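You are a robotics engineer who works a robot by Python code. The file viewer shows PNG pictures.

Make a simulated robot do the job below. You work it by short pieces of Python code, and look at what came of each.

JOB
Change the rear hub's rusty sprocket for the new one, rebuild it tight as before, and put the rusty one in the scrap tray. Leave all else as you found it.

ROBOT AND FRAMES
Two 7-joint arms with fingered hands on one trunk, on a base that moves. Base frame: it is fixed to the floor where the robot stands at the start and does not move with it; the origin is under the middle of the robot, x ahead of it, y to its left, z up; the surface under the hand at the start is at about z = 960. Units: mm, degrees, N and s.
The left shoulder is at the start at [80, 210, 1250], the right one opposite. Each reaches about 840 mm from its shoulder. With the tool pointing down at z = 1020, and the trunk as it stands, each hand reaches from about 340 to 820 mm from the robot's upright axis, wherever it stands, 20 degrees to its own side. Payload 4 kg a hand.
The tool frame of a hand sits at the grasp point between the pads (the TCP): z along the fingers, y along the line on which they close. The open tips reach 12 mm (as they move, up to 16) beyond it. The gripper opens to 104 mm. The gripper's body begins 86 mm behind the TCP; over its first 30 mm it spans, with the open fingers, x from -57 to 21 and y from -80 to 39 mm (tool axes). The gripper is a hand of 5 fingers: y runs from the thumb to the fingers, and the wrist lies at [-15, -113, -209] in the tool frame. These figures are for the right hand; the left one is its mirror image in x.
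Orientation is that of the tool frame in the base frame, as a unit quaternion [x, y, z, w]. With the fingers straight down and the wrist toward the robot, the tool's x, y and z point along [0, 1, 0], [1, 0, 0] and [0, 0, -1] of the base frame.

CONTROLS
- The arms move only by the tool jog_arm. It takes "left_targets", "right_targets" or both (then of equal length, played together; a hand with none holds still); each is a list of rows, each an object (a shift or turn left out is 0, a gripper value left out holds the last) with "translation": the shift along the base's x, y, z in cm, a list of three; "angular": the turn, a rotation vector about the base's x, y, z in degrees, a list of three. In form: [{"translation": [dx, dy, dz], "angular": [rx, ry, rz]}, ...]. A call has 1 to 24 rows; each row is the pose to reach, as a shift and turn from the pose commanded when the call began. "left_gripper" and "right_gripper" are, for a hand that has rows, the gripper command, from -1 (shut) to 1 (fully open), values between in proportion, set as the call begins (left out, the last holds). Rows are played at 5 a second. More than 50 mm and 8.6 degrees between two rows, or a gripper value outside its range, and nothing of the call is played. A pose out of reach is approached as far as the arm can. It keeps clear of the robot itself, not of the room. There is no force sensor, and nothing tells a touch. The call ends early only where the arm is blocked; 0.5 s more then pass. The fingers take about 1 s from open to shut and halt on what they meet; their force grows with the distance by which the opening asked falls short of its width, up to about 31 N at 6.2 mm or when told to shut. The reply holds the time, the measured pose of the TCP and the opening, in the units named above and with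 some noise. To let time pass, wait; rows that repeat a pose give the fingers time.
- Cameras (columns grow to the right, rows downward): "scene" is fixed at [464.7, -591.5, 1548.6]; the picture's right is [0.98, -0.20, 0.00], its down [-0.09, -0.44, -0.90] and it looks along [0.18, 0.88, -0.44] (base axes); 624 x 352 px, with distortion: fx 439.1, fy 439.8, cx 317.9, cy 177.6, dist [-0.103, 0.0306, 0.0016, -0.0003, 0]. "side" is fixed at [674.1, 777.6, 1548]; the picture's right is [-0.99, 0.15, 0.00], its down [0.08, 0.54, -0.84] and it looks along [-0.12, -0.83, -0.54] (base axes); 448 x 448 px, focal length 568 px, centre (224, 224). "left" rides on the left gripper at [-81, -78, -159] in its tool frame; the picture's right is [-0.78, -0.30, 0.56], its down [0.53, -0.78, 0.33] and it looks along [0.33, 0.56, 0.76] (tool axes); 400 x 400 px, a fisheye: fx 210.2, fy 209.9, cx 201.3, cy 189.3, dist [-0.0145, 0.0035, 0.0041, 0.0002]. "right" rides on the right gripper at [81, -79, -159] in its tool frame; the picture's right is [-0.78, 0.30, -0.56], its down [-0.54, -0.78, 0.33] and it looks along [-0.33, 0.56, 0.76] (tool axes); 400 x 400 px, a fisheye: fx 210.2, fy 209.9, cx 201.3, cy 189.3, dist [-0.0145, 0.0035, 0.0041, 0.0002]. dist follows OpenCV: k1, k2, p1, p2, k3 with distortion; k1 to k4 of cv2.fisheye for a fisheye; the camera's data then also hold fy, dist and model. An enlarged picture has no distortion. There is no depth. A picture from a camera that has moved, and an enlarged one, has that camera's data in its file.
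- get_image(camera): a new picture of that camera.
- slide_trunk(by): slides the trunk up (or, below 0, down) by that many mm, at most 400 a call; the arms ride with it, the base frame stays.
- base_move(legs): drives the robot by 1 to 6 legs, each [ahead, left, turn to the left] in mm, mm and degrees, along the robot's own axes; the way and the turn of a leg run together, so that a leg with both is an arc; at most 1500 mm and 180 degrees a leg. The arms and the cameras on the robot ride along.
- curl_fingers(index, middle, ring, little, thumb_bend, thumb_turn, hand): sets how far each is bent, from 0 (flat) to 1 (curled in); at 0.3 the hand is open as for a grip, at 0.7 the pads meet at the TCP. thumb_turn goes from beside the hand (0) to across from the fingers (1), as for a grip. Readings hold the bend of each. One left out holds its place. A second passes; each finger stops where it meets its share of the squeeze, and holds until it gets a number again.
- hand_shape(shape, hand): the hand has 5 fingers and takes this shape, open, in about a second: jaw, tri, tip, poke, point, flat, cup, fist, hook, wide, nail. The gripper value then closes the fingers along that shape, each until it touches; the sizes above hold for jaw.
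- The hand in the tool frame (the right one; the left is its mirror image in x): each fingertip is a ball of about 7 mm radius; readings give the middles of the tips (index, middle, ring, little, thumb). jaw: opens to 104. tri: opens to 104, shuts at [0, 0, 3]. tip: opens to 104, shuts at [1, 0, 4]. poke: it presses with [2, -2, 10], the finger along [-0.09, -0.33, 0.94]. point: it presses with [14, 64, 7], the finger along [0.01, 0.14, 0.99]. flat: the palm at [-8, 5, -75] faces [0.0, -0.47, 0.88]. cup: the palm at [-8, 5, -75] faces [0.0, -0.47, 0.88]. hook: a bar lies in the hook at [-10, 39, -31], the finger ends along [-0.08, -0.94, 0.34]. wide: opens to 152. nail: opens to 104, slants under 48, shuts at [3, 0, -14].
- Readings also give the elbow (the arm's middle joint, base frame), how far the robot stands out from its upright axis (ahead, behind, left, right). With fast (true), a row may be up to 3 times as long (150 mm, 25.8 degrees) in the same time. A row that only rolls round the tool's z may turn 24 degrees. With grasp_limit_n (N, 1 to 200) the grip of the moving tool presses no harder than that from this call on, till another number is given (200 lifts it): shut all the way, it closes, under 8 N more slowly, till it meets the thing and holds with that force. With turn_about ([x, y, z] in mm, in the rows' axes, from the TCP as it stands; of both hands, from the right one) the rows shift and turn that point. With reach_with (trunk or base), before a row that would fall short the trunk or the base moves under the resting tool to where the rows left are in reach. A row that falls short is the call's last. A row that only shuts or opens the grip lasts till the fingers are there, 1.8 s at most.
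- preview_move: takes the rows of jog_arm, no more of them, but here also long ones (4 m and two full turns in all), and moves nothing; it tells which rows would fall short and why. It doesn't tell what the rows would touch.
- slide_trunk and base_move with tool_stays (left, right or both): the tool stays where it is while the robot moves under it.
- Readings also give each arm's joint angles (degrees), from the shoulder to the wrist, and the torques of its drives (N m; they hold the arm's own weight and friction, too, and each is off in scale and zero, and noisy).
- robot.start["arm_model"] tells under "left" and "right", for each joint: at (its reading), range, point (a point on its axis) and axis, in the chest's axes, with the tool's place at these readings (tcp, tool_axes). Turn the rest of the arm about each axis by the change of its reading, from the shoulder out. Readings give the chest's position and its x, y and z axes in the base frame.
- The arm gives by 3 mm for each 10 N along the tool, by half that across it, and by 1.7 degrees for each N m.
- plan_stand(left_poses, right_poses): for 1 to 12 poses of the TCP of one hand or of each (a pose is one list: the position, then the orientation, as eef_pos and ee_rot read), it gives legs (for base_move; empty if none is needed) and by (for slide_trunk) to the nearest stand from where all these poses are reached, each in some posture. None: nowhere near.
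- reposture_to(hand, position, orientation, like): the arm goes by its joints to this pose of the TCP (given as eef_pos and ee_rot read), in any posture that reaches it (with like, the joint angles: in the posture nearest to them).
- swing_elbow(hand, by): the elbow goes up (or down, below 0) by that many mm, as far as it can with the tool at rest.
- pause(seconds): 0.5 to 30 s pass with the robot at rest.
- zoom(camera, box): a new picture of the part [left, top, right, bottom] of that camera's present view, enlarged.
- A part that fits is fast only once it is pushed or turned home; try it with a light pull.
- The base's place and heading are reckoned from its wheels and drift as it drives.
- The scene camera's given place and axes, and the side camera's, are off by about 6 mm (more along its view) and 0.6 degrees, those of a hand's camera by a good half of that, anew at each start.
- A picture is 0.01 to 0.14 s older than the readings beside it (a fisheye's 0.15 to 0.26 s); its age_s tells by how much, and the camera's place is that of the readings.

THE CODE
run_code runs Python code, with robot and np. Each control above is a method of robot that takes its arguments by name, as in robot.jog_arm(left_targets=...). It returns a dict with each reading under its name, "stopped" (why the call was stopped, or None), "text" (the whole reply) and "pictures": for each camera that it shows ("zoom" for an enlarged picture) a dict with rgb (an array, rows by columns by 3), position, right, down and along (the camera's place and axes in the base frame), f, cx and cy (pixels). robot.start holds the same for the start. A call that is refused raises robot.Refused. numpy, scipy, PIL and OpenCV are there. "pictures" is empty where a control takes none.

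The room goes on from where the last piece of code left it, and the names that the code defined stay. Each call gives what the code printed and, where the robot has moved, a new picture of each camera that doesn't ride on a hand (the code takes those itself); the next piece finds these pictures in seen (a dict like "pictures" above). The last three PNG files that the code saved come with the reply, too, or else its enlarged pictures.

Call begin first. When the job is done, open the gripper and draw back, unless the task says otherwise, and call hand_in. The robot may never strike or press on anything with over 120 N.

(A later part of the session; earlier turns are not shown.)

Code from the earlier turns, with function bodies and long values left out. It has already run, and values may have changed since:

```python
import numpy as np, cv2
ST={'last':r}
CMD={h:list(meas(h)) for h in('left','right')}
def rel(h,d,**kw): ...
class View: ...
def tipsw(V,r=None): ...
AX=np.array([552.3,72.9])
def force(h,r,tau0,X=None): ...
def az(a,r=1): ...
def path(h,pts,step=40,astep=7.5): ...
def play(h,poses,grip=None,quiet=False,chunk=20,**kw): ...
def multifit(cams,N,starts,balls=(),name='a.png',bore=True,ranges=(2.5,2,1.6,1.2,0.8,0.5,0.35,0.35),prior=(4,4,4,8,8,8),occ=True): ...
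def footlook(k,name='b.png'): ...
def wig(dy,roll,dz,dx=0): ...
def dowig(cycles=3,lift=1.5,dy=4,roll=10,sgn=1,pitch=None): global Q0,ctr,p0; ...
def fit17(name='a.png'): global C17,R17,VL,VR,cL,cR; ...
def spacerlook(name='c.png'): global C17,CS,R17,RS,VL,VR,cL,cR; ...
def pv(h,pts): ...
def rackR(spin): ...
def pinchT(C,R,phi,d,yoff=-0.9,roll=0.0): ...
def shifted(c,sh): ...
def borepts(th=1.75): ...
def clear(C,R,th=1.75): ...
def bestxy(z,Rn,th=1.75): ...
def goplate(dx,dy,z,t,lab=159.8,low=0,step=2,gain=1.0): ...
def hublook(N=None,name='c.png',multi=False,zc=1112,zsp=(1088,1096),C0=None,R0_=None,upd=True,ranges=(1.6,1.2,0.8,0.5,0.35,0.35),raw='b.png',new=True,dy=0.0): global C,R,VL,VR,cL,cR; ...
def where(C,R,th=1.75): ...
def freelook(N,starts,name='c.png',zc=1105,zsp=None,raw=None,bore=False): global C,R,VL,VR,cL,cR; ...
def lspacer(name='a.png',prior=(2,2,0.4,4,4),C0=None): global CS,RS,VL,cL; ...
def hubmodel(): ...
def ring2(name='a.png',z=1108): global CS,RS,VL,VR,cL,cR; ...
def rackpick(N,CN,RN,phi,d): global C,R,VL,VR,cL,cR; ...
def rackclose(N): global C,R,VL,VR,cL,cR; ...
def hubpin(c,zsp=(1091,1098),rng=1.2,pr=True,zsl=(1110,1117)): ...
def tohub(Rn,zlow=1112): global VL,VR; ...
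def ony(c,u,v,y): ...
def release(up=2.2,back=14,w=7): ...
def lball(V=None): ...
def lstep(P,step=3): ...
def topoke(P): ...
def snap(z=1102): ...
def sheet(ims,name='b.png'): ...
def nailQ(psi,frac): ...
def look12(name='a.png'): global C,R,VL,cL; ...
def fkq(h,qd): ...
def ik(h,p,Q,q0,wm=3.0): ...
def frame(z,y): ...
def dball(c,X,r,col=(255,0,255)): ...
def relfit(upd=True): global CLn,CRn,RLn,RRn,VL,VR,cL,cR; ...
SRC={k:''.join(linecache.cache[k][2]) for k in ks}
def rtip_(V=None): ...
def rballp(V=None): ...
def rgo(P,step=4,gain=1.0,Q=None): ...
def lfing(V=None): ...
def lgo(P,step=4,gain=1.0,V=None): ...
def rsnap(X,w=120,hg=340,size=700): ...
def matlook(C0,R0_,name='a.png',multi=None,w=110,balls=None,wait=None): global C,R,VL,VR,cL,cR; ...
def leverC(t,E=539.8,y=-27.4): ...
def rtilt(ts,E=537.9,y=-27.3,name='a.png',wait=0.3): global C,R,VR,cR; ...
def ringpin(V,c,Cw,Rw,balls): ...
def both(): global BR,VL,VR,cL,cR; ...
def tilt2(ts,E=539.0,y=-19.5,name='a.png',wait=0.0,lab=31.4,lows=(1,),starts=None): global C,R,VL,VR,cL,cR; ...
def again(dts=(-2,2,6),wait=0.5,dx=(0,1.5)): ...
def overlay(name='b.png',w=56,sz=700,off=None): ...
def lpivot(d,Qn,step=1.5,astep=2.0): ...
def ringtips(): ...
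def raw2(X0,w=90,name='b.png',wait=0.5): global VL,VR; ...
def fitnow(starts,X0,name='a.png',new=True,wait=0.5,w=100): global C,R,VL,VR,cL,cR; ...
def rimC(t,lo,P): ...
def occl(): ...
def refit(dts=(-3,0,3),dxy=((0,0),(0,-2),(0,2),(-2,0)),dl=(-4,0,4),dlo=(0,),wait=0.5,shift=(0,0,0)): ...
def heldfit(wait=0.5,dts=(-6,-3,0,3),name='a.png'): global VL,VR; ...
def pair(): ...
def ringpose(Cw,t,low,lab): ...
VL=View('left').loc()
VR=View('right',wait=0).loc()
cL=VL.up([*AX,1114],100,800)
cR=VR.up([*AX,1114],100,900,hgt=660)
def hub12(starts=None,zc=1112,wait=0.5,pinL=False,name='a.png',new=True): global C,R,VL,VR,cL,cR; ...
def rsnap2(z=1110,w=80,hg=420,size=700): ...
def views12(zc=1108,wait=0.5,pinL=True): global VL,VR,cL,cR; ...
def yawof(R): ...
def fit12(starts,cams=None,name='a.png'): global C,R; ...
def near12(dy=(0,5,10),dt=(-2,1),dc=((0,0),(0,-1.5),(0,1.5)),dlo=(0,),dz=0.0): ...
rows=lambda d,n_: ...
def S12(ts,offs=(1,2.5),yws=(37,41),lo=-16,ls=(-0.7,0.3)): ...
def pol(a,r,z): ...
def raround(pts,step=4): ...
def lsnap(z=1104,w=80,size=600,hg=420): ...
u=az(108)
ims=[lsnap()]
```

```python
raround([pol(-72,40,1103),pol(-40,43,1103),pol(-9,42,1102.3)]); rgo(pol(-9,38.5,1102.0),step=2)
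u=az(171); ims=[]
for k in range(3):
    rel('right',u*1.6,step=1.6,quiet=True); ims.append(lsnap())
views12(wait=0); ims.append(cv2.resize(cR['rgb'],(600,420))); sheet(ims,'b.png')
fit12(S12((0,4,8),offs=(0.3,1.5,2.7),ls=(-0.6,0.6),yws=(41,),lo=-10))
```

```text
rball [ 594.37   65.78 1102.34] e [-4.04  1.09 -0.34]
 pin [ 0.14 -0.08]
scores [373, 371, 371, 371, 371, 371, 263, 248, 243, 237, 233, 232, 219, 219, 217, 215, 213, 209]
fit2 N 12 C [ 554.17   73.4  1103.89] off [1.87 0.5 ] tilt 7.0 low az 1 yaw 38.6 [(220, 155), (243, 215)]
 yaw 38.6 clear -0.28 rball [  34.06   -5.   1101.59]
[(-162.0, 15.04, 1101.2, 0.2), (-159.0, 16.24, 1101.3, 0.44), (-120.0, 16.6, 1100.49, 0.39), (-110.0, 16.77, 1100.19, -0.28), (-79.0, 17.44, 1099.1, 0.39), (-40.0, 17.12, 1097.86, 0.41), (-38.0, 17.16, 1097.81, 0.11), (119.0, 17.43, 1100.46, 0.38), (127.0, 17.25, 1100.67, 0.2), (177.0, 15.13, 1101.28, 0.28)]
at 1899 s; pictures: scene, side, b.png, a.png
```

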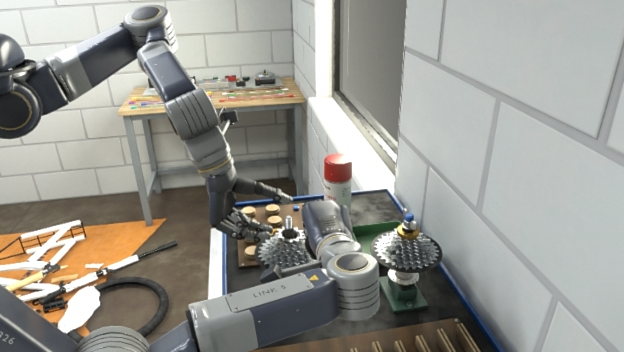

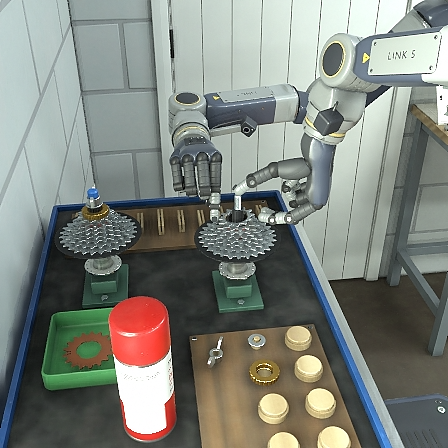

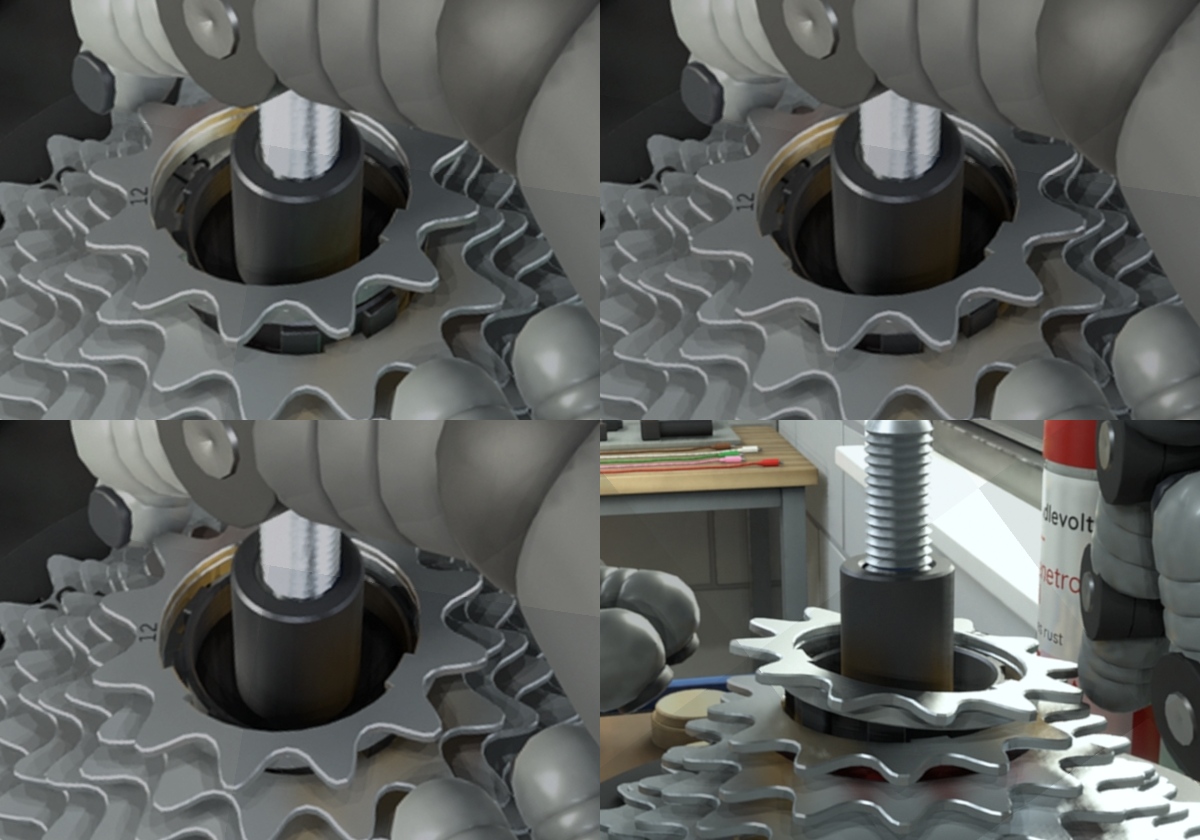

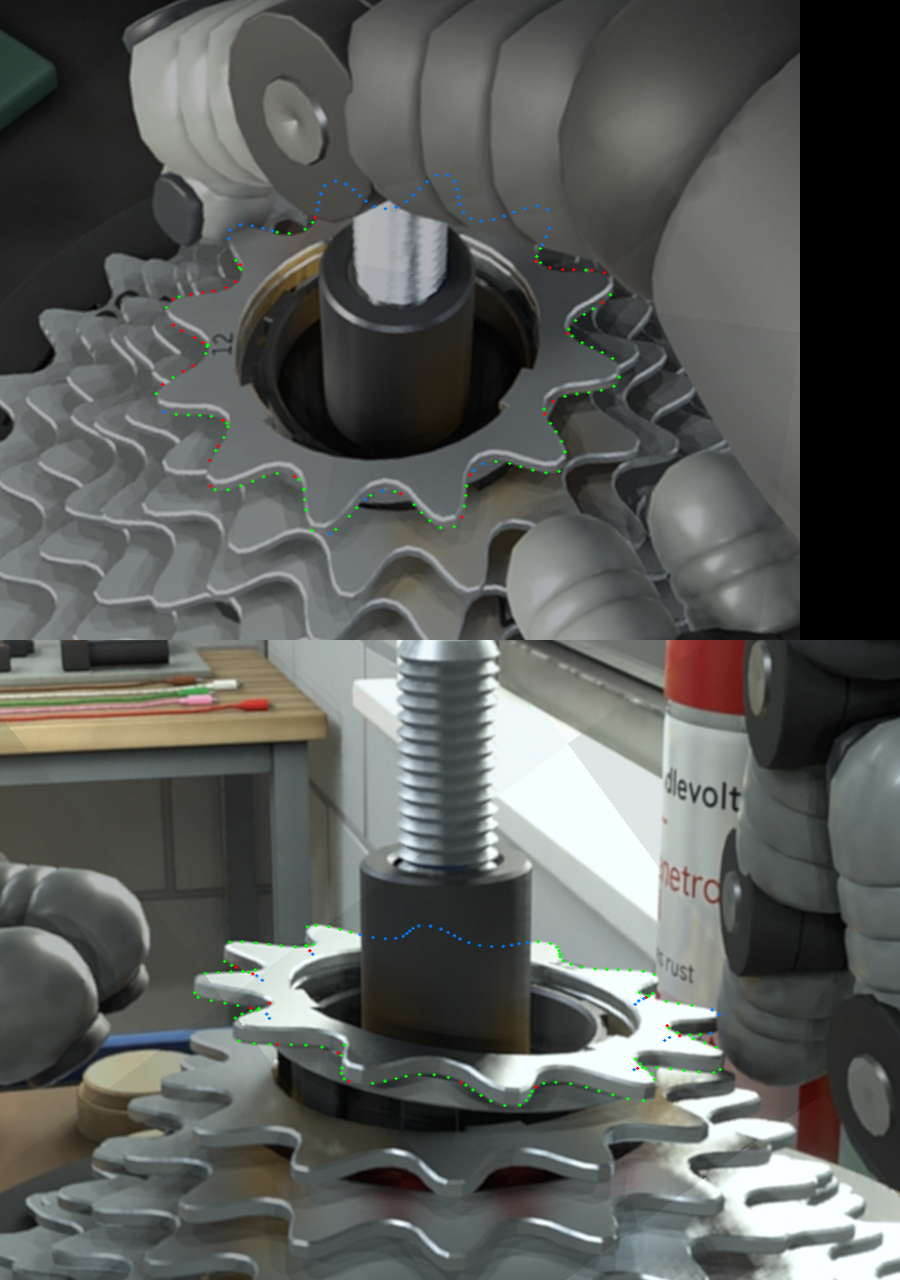

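```python
ks=sorted([k for k in SRC if k.startswith('code')],key=lambda s:int(s[4:]))
for k in ks[-4:]: print('#',k); print(SRC[k] if isinstance(SRC[k],str) else ''.join(SRC[k]))
views12(); fit12(S12((0,4,7),offs=(0,1,2),ls=(-0.5,0.5),yws=(39.5,),lo=0))
```

```text
# code303
rel('right',VR.R@np.array([1.3,1.4,15.9]),step=4); relfit()
# code304
rel('right',VR.R@np.array([0.8,0.6,0.8]),step=4,quiet=True)
w,T=grip('right',gval(55),n=4,grasp_limit_n=4); print(w,T[[0,1,4]].tolist())
w,T=grip('right',gval(42),n=8,grasp_limit_n=4); print(w,T[[0,1,4]].tolist())
relfit()
# code305
settle(1.0)
z1=robot.zoom(camera='scene',box=[225,270,330,340])['pictures']['zoom']; save(z1,'a.png')
z2=robot.zoom(camera='side',box=[215,235,305,325])['pictures']['zoom']; save(z2,'b.png')
print(z1['rgb'].shape,z2['rgb'].shape)
print(onz(seen['scene'],268,309,962),onz(seen['side'],263,270,962))
# code306
import linecache,re
ks=sorted([k for k in linecache.cache if re.fullmatch(r'code\d+',k)],key=lambda k:int(k[4:])); print(len(ks),ks[:3],ks[-3:])
SRC={k:''.join(linecache.cache[k][2]) for k in ks}
for k in ks:
    s=SRC[k]
    tags=[t for t in ("'nail'","'tri'","'tip'","'jaw'","'poke'","curl(","grasp_limit") if t in s]
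    if tags: print(k,tags,len(s))
 pin [ 0.14 -0.08]
scores [366, 365, 365, 365, 365, 364, 364, 363, 247, 244, 236, 233, 224, 220, 213, 213, 205, 193]
fit2 N 12 C [ 554.18   73.41 1103.89] off [1.88 0.51] tilt 6.9 low az 1 yaw 38.5 [(222, 151), (236, 216)]
 yaw 38.6 clear -0.30 rball [  34.07   -4.98 1101.7 ]
[(-162.0, 15.03, 1101.18, 0.18), (-159.0, 16.22, 1101.28, 0.42), (-120.0, 16.58, 1100.47, 0.39), (-110.0, 16.75, 1100.18, -0.3), (-79.0, 17.43, 1099.09, 0.38), (-40.0, 17.13, 1097.87, 0.39), (-39.0, 17.15, 1097.85, 0.1), (119.0, 17.43, 1100.46, 0.38), (128.0, 17.22, 1100.7, 0.2), (177.0, 15.12, 1101.26, 0.26)]
at 1900 s; pictures: scene, side, a.png
```

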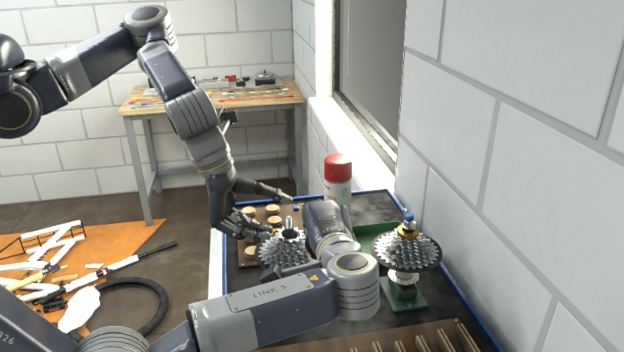

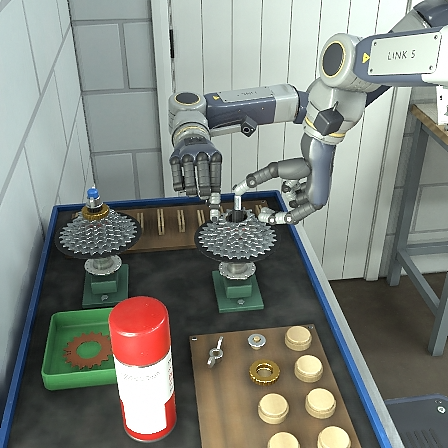

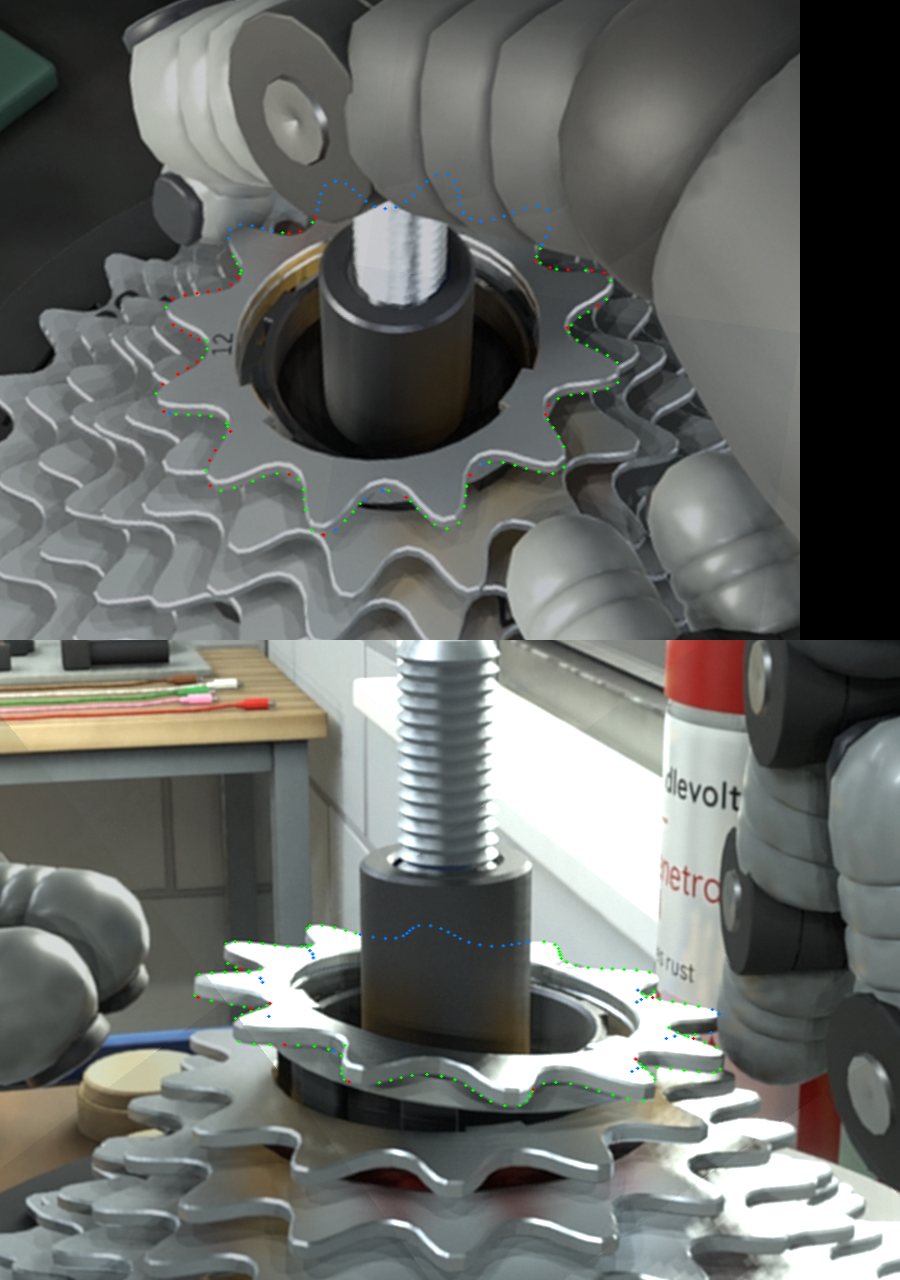

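```python
import linecache,re
ks=sorted([k for k in linecache.cache if re.fullmatch(r'code\d+',k)],key=lambda k:int(k[4:]))
SRC={k:''.join(linecache.cache[k][2]) for k in ks}
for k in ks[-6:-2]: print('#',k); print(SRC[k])
rel('right',[-1.2,0.1,0],step=1,quiet=True)
views12(); fit12(S12((0,4,7),offs=(0,1,2),ls=(-0.5,0.5),yws=(39.5,),lo=0))
```

```text
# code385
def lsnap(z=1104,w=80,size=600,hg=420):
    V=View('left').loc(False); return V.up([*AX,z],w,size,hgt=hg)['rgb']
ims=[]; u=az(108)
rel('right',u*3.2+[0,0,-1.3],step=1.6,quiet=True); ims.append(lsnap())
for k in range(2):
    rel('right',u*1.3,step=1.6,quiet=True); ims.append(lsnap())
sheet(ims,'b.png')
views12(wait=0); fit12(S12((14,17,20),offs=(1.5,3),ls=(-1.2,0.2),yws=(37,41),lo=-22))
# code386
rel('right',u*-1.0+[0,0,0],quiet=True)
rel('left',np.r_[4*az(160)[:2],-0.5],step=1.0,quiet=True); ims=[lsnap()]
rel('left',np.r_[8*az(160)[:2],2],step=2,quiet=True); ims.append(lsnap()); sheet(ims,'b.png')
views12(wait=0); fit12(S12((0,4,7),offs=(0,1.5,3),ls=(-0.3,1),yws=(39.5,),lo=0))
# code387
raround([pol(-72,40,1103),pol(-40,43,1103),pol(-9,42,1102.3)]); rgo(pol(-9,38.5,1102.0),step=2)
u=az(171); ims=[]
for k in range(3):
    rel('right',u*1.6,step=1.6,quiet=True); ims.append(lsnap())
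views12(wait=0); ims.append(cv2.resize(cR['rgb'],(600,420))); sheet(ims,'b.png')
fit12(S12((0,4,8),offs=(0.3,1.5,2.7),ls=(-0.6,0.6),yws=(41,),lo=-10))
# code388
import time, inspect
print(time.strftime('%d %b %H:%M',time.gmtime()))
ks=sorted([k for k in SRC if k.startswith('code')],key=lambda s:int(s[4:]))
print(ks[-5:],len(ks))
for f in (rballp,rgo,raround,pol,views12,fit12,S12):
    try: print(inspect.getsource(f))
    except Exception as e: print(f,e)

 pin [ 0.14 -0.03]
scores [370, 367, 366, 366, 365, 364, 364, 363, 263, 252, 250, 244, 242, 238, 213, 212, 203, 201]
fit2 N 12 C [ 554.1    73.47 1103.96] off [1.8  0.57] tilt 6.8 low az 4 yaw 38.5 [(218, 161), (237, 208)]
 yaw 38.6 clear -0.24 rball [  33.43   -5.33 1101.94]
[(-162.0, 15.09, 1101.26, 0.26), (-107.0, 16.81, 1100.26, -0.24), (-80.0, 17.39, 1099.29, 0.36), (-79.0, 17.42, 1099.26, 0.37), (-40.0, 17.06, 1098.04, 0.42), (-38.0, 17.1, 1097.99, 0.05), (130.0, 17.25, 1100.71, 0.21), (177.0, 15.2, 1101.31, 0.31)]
at 1901 s; pictures: scene, side, a.png
```

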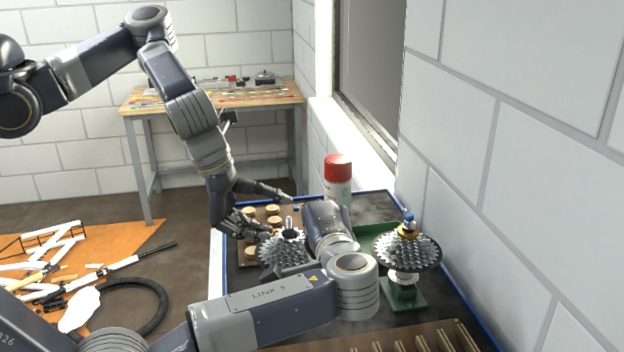

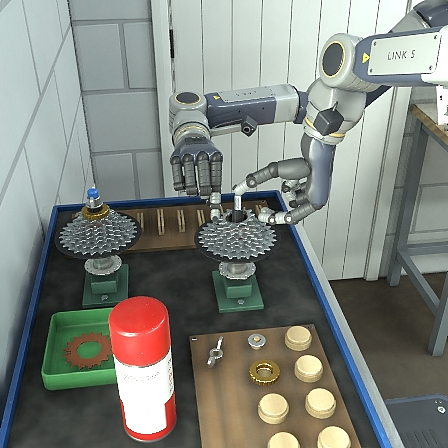

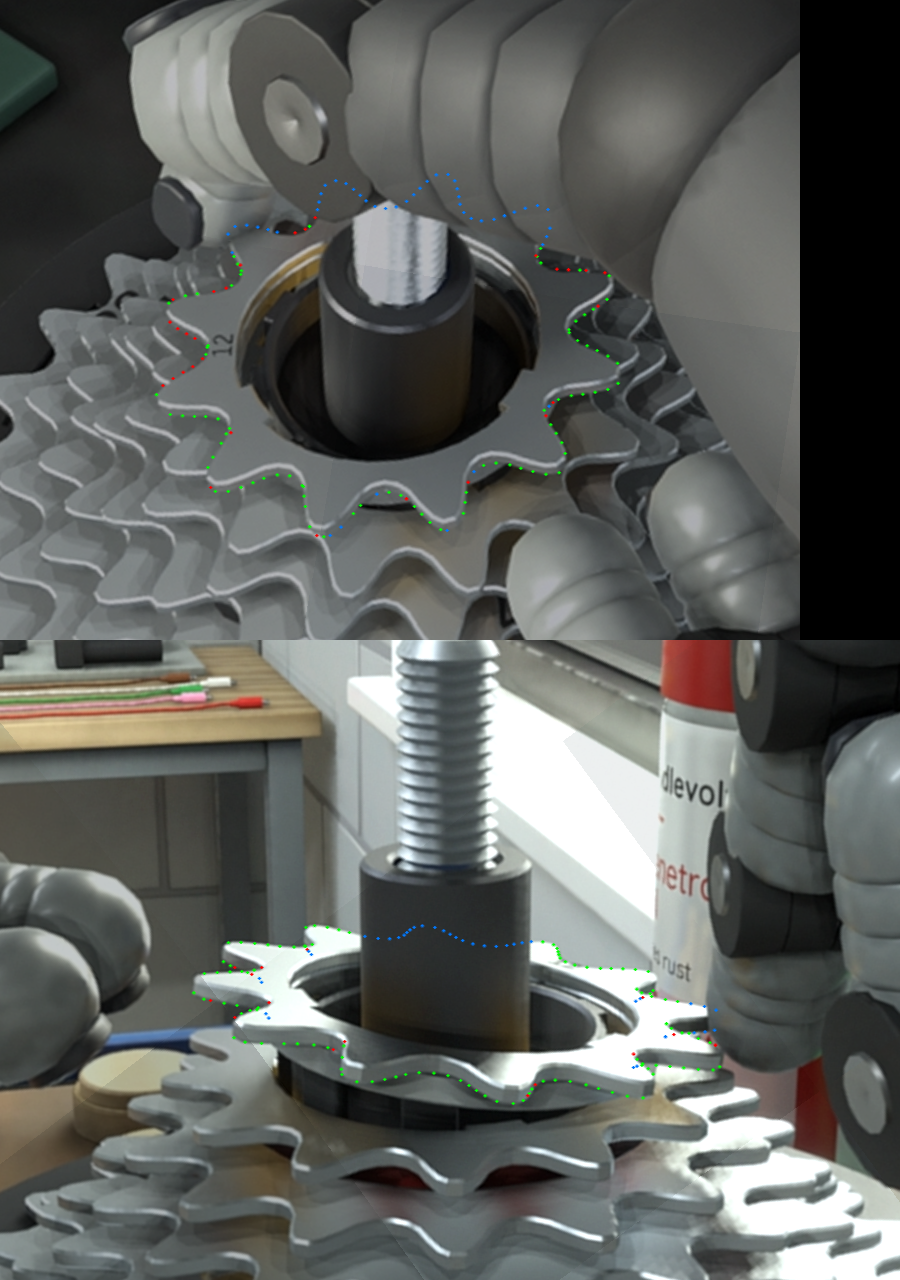

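```python
print(force('right') if 'force' in globals() else '')
rel('right',[-1.3,0.1,0],step=1.3,quiet=True)
views12(); fit12(S12((0,4,7),offs=(0,1,2),ls=(-0.5,0.5),yws=(39.5,),lo=0)); print(force('right'), CMD['right'][0]-VR.p)
```

```text
Traceback (most recent call last):
  File "code391", line 1, in <module>
    print(force('right') if 'force' in globals() else '')
          ~~~~~^^^^^^^^^
TypeError: force() missing 2 required positional arguments: 'r' and 'tau0'
at 1901 s; pictures: none, as the robot has not moved
```

```python
rel('right',[-1.3,0.1,0],step=1.3,quiet=True)
views12(); fit12(S12((0,4,7),offs=(0,1,2),ls=(-0.5,0.5),yws=(39.5,),lo=0)); print(CMD['right'][0]-VR.p)
```

```text
 pin [0.08 0.2 ]
scores [379, 378, 377, 376, 375, 374, 243, 235, 234, 233, 231, 227, 222, 210, 207, 205, 188, 185]
fit2 N 12 C [ 554.11   73.25 1103.93] off [1.81 0.35] tilt 7.0 low az 3 yaw 38.4 [(218, 177), (232, 201)]
 yaw 38.4 clear -0.13 rball [  32.5    -5.31 1101.23]
[(-162.0, 15.15, 1101.26, 0.26), (-120.0, 16.77, 1100.6, 0.42), (-112.0, 16.92, 1100.34, -0.13), (-40.0, 17.2, 1097.92, 0.34), (-39.0, 17.22, 1097.9, 0.17), (59.0, 17.41, 1098.29, 0.36), (126.0, 17.18, 1100.63, 0.13), (178.0, 15.19, 1101.32, 0.32)]
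[ 0.41 -0.48 -1.67]
at 1902 s; pictures: scene, side, a.png
```

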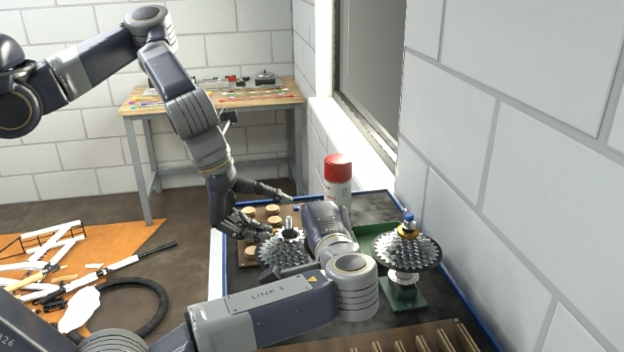

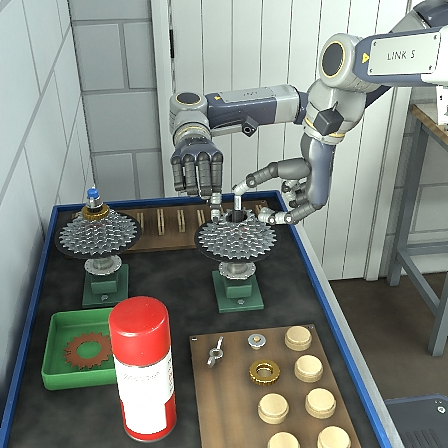

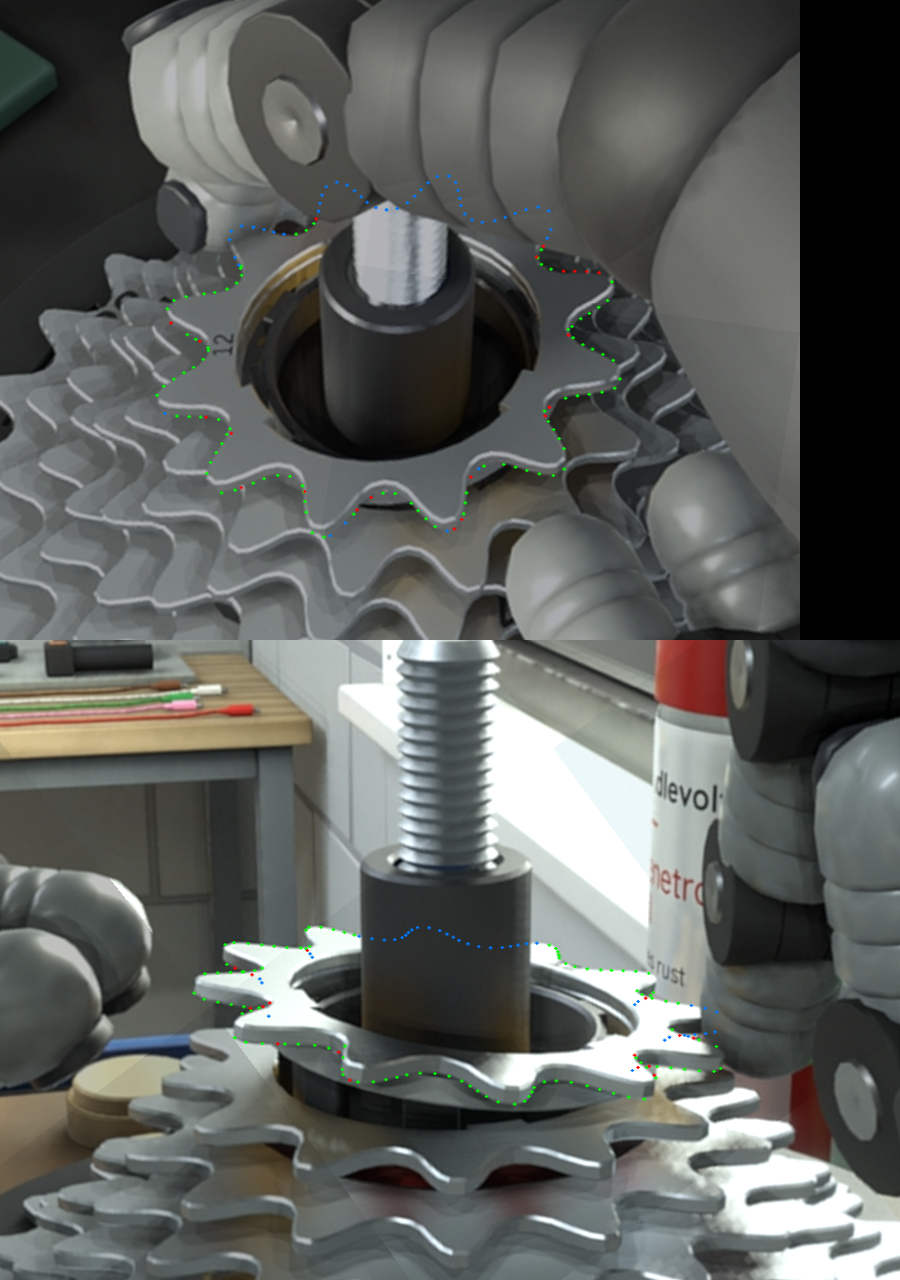

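```python
def tq(h,n=4):
    return np.mean([robot.pause(seconds=0.5)[h+'_joint torques'] for _ in range(n)],0)
t0=tq('right',3)
rel('right',[-1.3,0.3,0.3],step=1.3,quiet=True)
t1=tq('right',3); r=dict(ST['last']); r['right_joint torques']=t1; print('dF',force('right',r,t0), ST['last']['right_fingertips'][0])
views12(wait=0); fit12(S12((0,4,7),offs=(0,1,2),ls=(-0.5,0.5),yws=(39.5,),lo=0)); print(CMD['right'][0]-VR.p)
```

```text
dF [ 1.76 -0.9  -0.28] [1.8, -1.0, 2.8]
 pin [ 0.08 -0.03]
scores [379, 376, 373, 372, 368, 367, 272, 271, 267, 247, 245, 243, 235, 224, 221, 213, 211, 204]
fit2 N 12 C [ 553.06   73.72 1103.68] off [0.76 0.82] tilt 5.1 low az 3 yaw 36.7 [(221, 167), (239, 204)]
 yaw 36.7 clear -0.19 rball [  31.31   -4.95 1102.46]
[(-166.0, 15.95, 1100.48, 0.15), (-142.0, 16.94, 1100.33, -0.11), (-120.0, 16.86, 1099.92, 0.45), (-117.0, 16.86, 1099.85, -0.19), (-78.0, 17.03, 1098.88, -0.02), (-59.0, 16.01, 1098.45, 0.21), (-39.0, 17.46, 1097.95, 0.41), (58.0, 17.39, 1098.2, 0.34), (174.0, 16.19, 1100.51, 0.01)]
[ 0.3  -0.54 -2.6 ]
at 1906 s; pictures: scene, side, a.png
```

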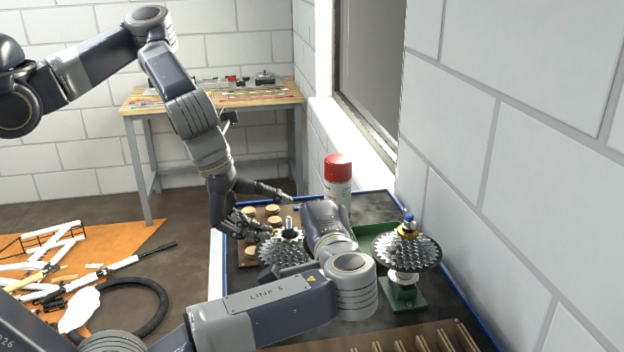

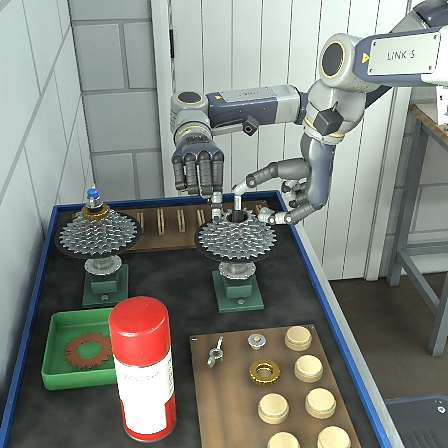

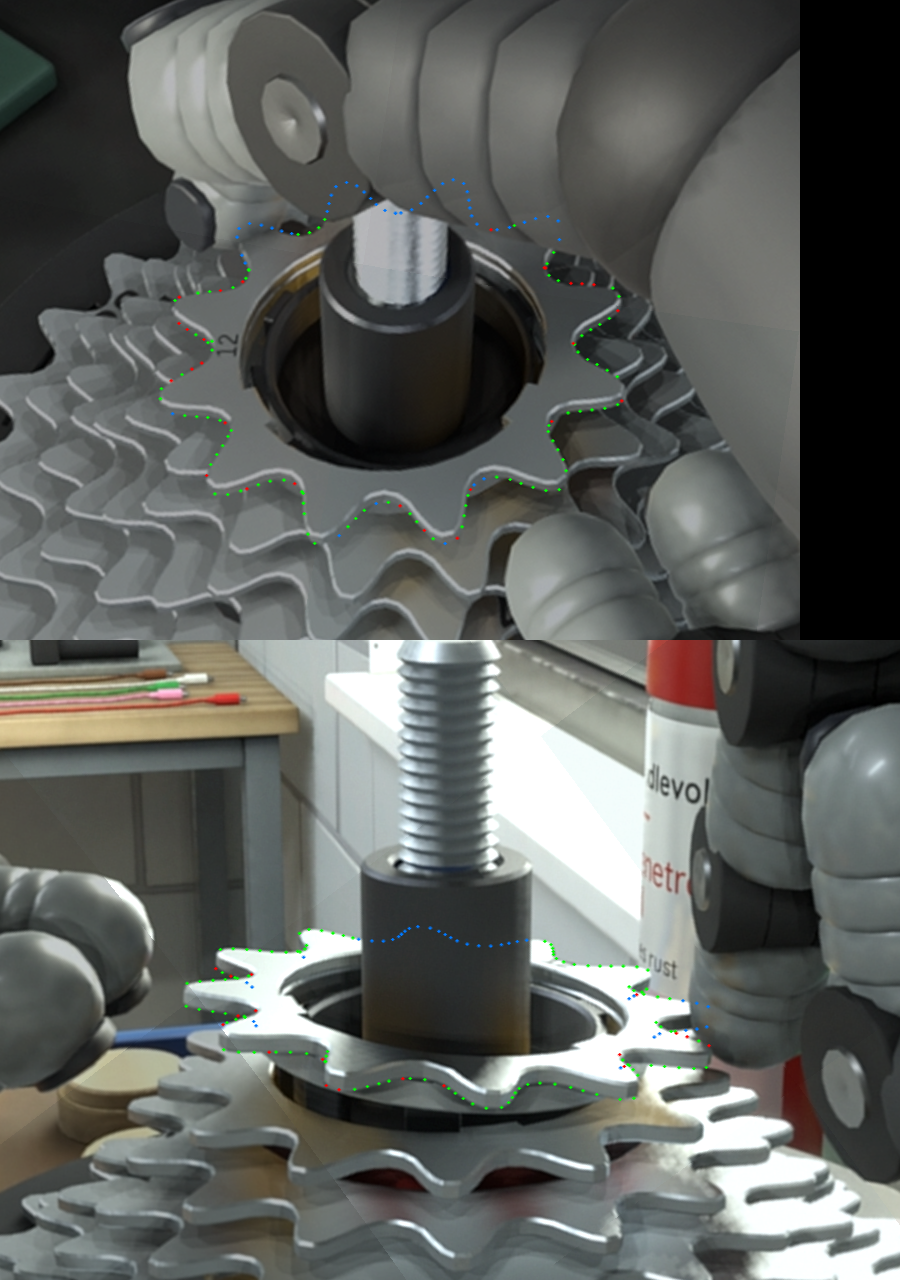

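```python
T=tipsw(VL)
for i in range(5):
    d=T[i]-[*AX,0]; print(i,d,'az %.0f r %.1f'%(np.degrees(np.arctan2(d[1],d[0])),np.hypot(d[0],d[1])))
print(cR['right'],cR['position'],cL['right'],cL['position'])
```

```text
0 [ -33.73   14.87 1107.91] az 156 r 36.9
1 [ -41.41   -1.49 1106.95] az -178 r 41.4
2 [ -82.84   -2.68 1156.21] az -178 r 82.9
3 [ -92.49  -11.18 1160.25] az -173 r 93.2
4 [   2.83   21.99 1159.71] az 83 r 22.2
[ 0.96 -0.27  0.  ] [ 504.1   -99.19 1164.42] [-0.78 -0.62  0.  ] [ 470.02  175.85 1279.59]
at 1906 s; pictures: none, as the robot has not moved
```

```python
def lidx():
    V=View('left').loc(False); c=V.up([*AX,1108],90,800,hgt=640); s=hubpin(c,None,zsl=(1113,1117)); d=tipsw(V)[0]+s-[*AX,0]; print(' idx',d,'az %.0f r %.1f'%(np.degrees(np.arctan2(d[1],d[0])),np.hypot(d[0],d[1]))); return d
def rsn(z=1104,w=80,size=600,hg=420):
    V=View('right',wait=0).loc(False); return V.up([*AX,z],w,size,hgt=hg)['rgb']
tg=pol(157,31.5,1106.2)-[*AX,0]
rel('left',tg-(T[0]-[*AX,0]),step=2,quiet=True); lidx(); ims=[lsnap(),rsn()]
rel('left',az(255)*1.5,step=1.5,quiet=True); ims+=[lsnap(),rsn()]
sheet(ims,'b.png'); lidx()
views12(wait=0); fit12(S12((0,3,5),offs=(0,1),ls=(-0.5,0.7),yws=(37,39.5),lo=0))
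```

```text
pin [ 0.08 -0.03]
 idx [ -28.78   11.99 1106.43] az 157 r 31.2
 pin [ 0.14 -0.14]
 idx [ -29.21   10.96 1107.17] az 159 r 31.2
 pin [ 0.14 -0.14]
scores [357, 355, 355, 354, 353, 352, 352, 351, 312, 276, 263, 262, 256, 253, 252, 252, 251, 251, 250, 250, 250, 248, 247, 245]
fit2 N 12 C [ 553.01   73.84 1103.55] off [0.71 0.94] tilt 5.3 low az 2 yaw 36.4 [(234, 188), (221, 166)]
 yaw 36.4 clear -0.28 rball [  31.35   -4.45 1102.1 ]
[(-167.0, 15.98, 1100.41, 0.18), (-142.0, 16.9, 1100.23, -0.15), (-120.0, 16.79, 1099.79, 0.36), (-110.0, 16.77, 1099.56, -0.28), (-80.0, 16.88, 1098.75, 0.36), (-78.0, 16.9, 1098.7, -0.15), (-59.0, 15.87, 1098.25, 0.07), (-39.0, 17.32, 1097.76, 0.27), (58.0, 17.46, 1098.04, 0.41), (174.0, 16.26, 1100.44, -0.06)]
at 1909 s; pictures: scene, side, b.png, a.png
```

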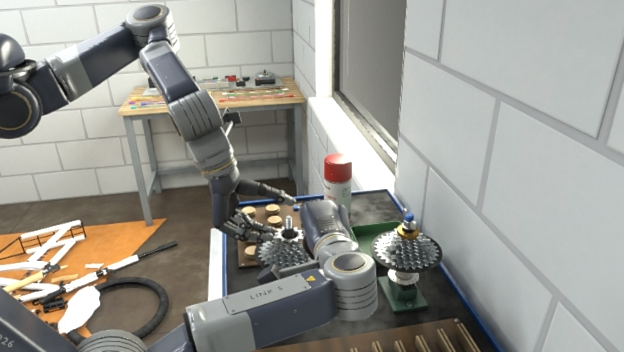

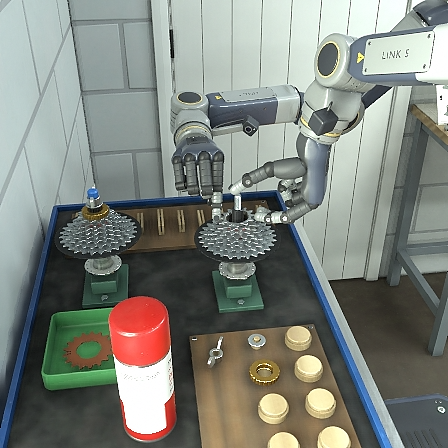

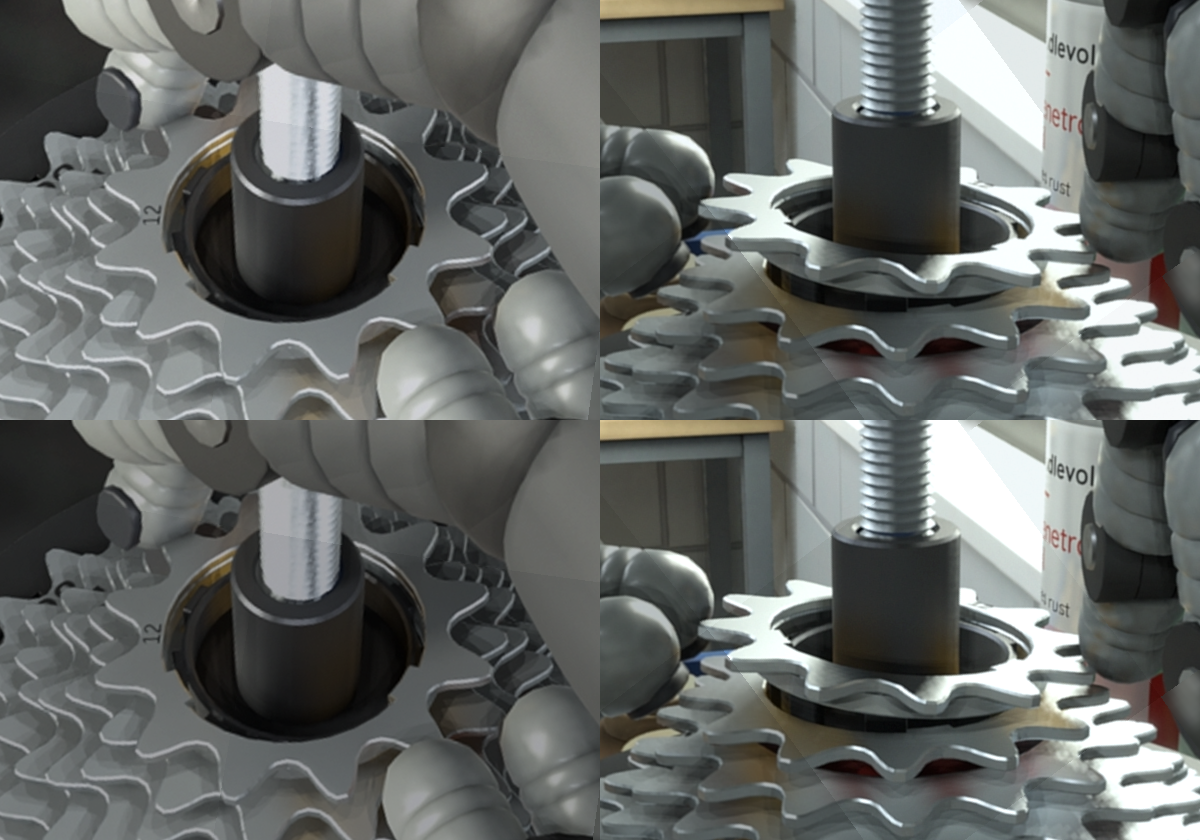

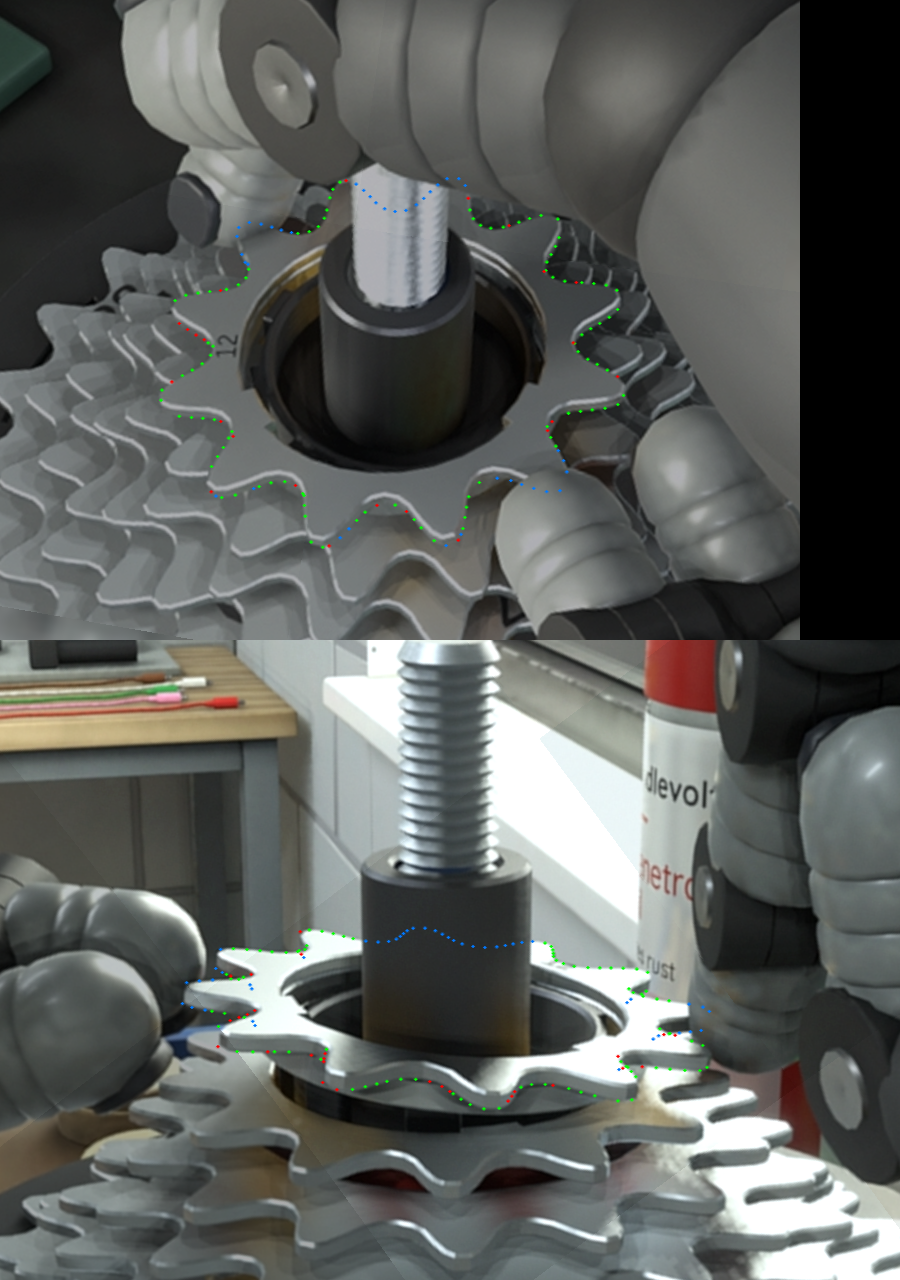

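```python
rel('right',[0.7,0.4,0],step=1.5,quiet=True)
ims=[]
for k in range(2):
    rel('left',az(272)*1.1+[0,0,-0.4],step=1.5,quiet=True); ims+=[lsnap(),rsn()]
sheet(ims,'b.png'); lidx()
views12(wait=0); fit12(S12((0,3,5),offs=(0,1),ls=(-0.5,0.7),yws=(37,39.5),lo=0))
```

```text
pin [ 0.14 -0.14]
 idx [ -29.95    9.75 1105.4 ] az 162 r 31.5
 pin [ 0.14 -0.08]
scores [379, 379, 378, 377, 375, 373, 253, 252, 252, 249, 249, 248, 245, 243, 241, 240, 240, 239, 239, 238, 236, 235, 233, 226]
fit2 N 12 C [ 553.32   73.72 1103.77] off [1.02 0.82] tilt 7.1 low az -2 yaw 36.1 [(251, 176), (225, 182)]
 yaw 36.1 clear -0.28 rball [  31.82   -4.12 1101.85]
[(-167.0, 15.8, 1101.11, 0.11), (-140.0, 16.8, 1100.78, 0.28), (-117.0, 16.77, 1100.11, -0.28), (-80.0, 16.98, 1098.77, 0.32), (-77.0, 17.0, 1098.69, -0.05), (-59.0, 16.0, 1098.13, 0.2), (-39.0, 17.46, 1097.47, 0.41), (57.0, 17.47, 1098.11, 0.42), (179.0, 15.97, 1101.19, 0.19)]
at 1913 s; pictures: scene, side, b.png, a.png
```

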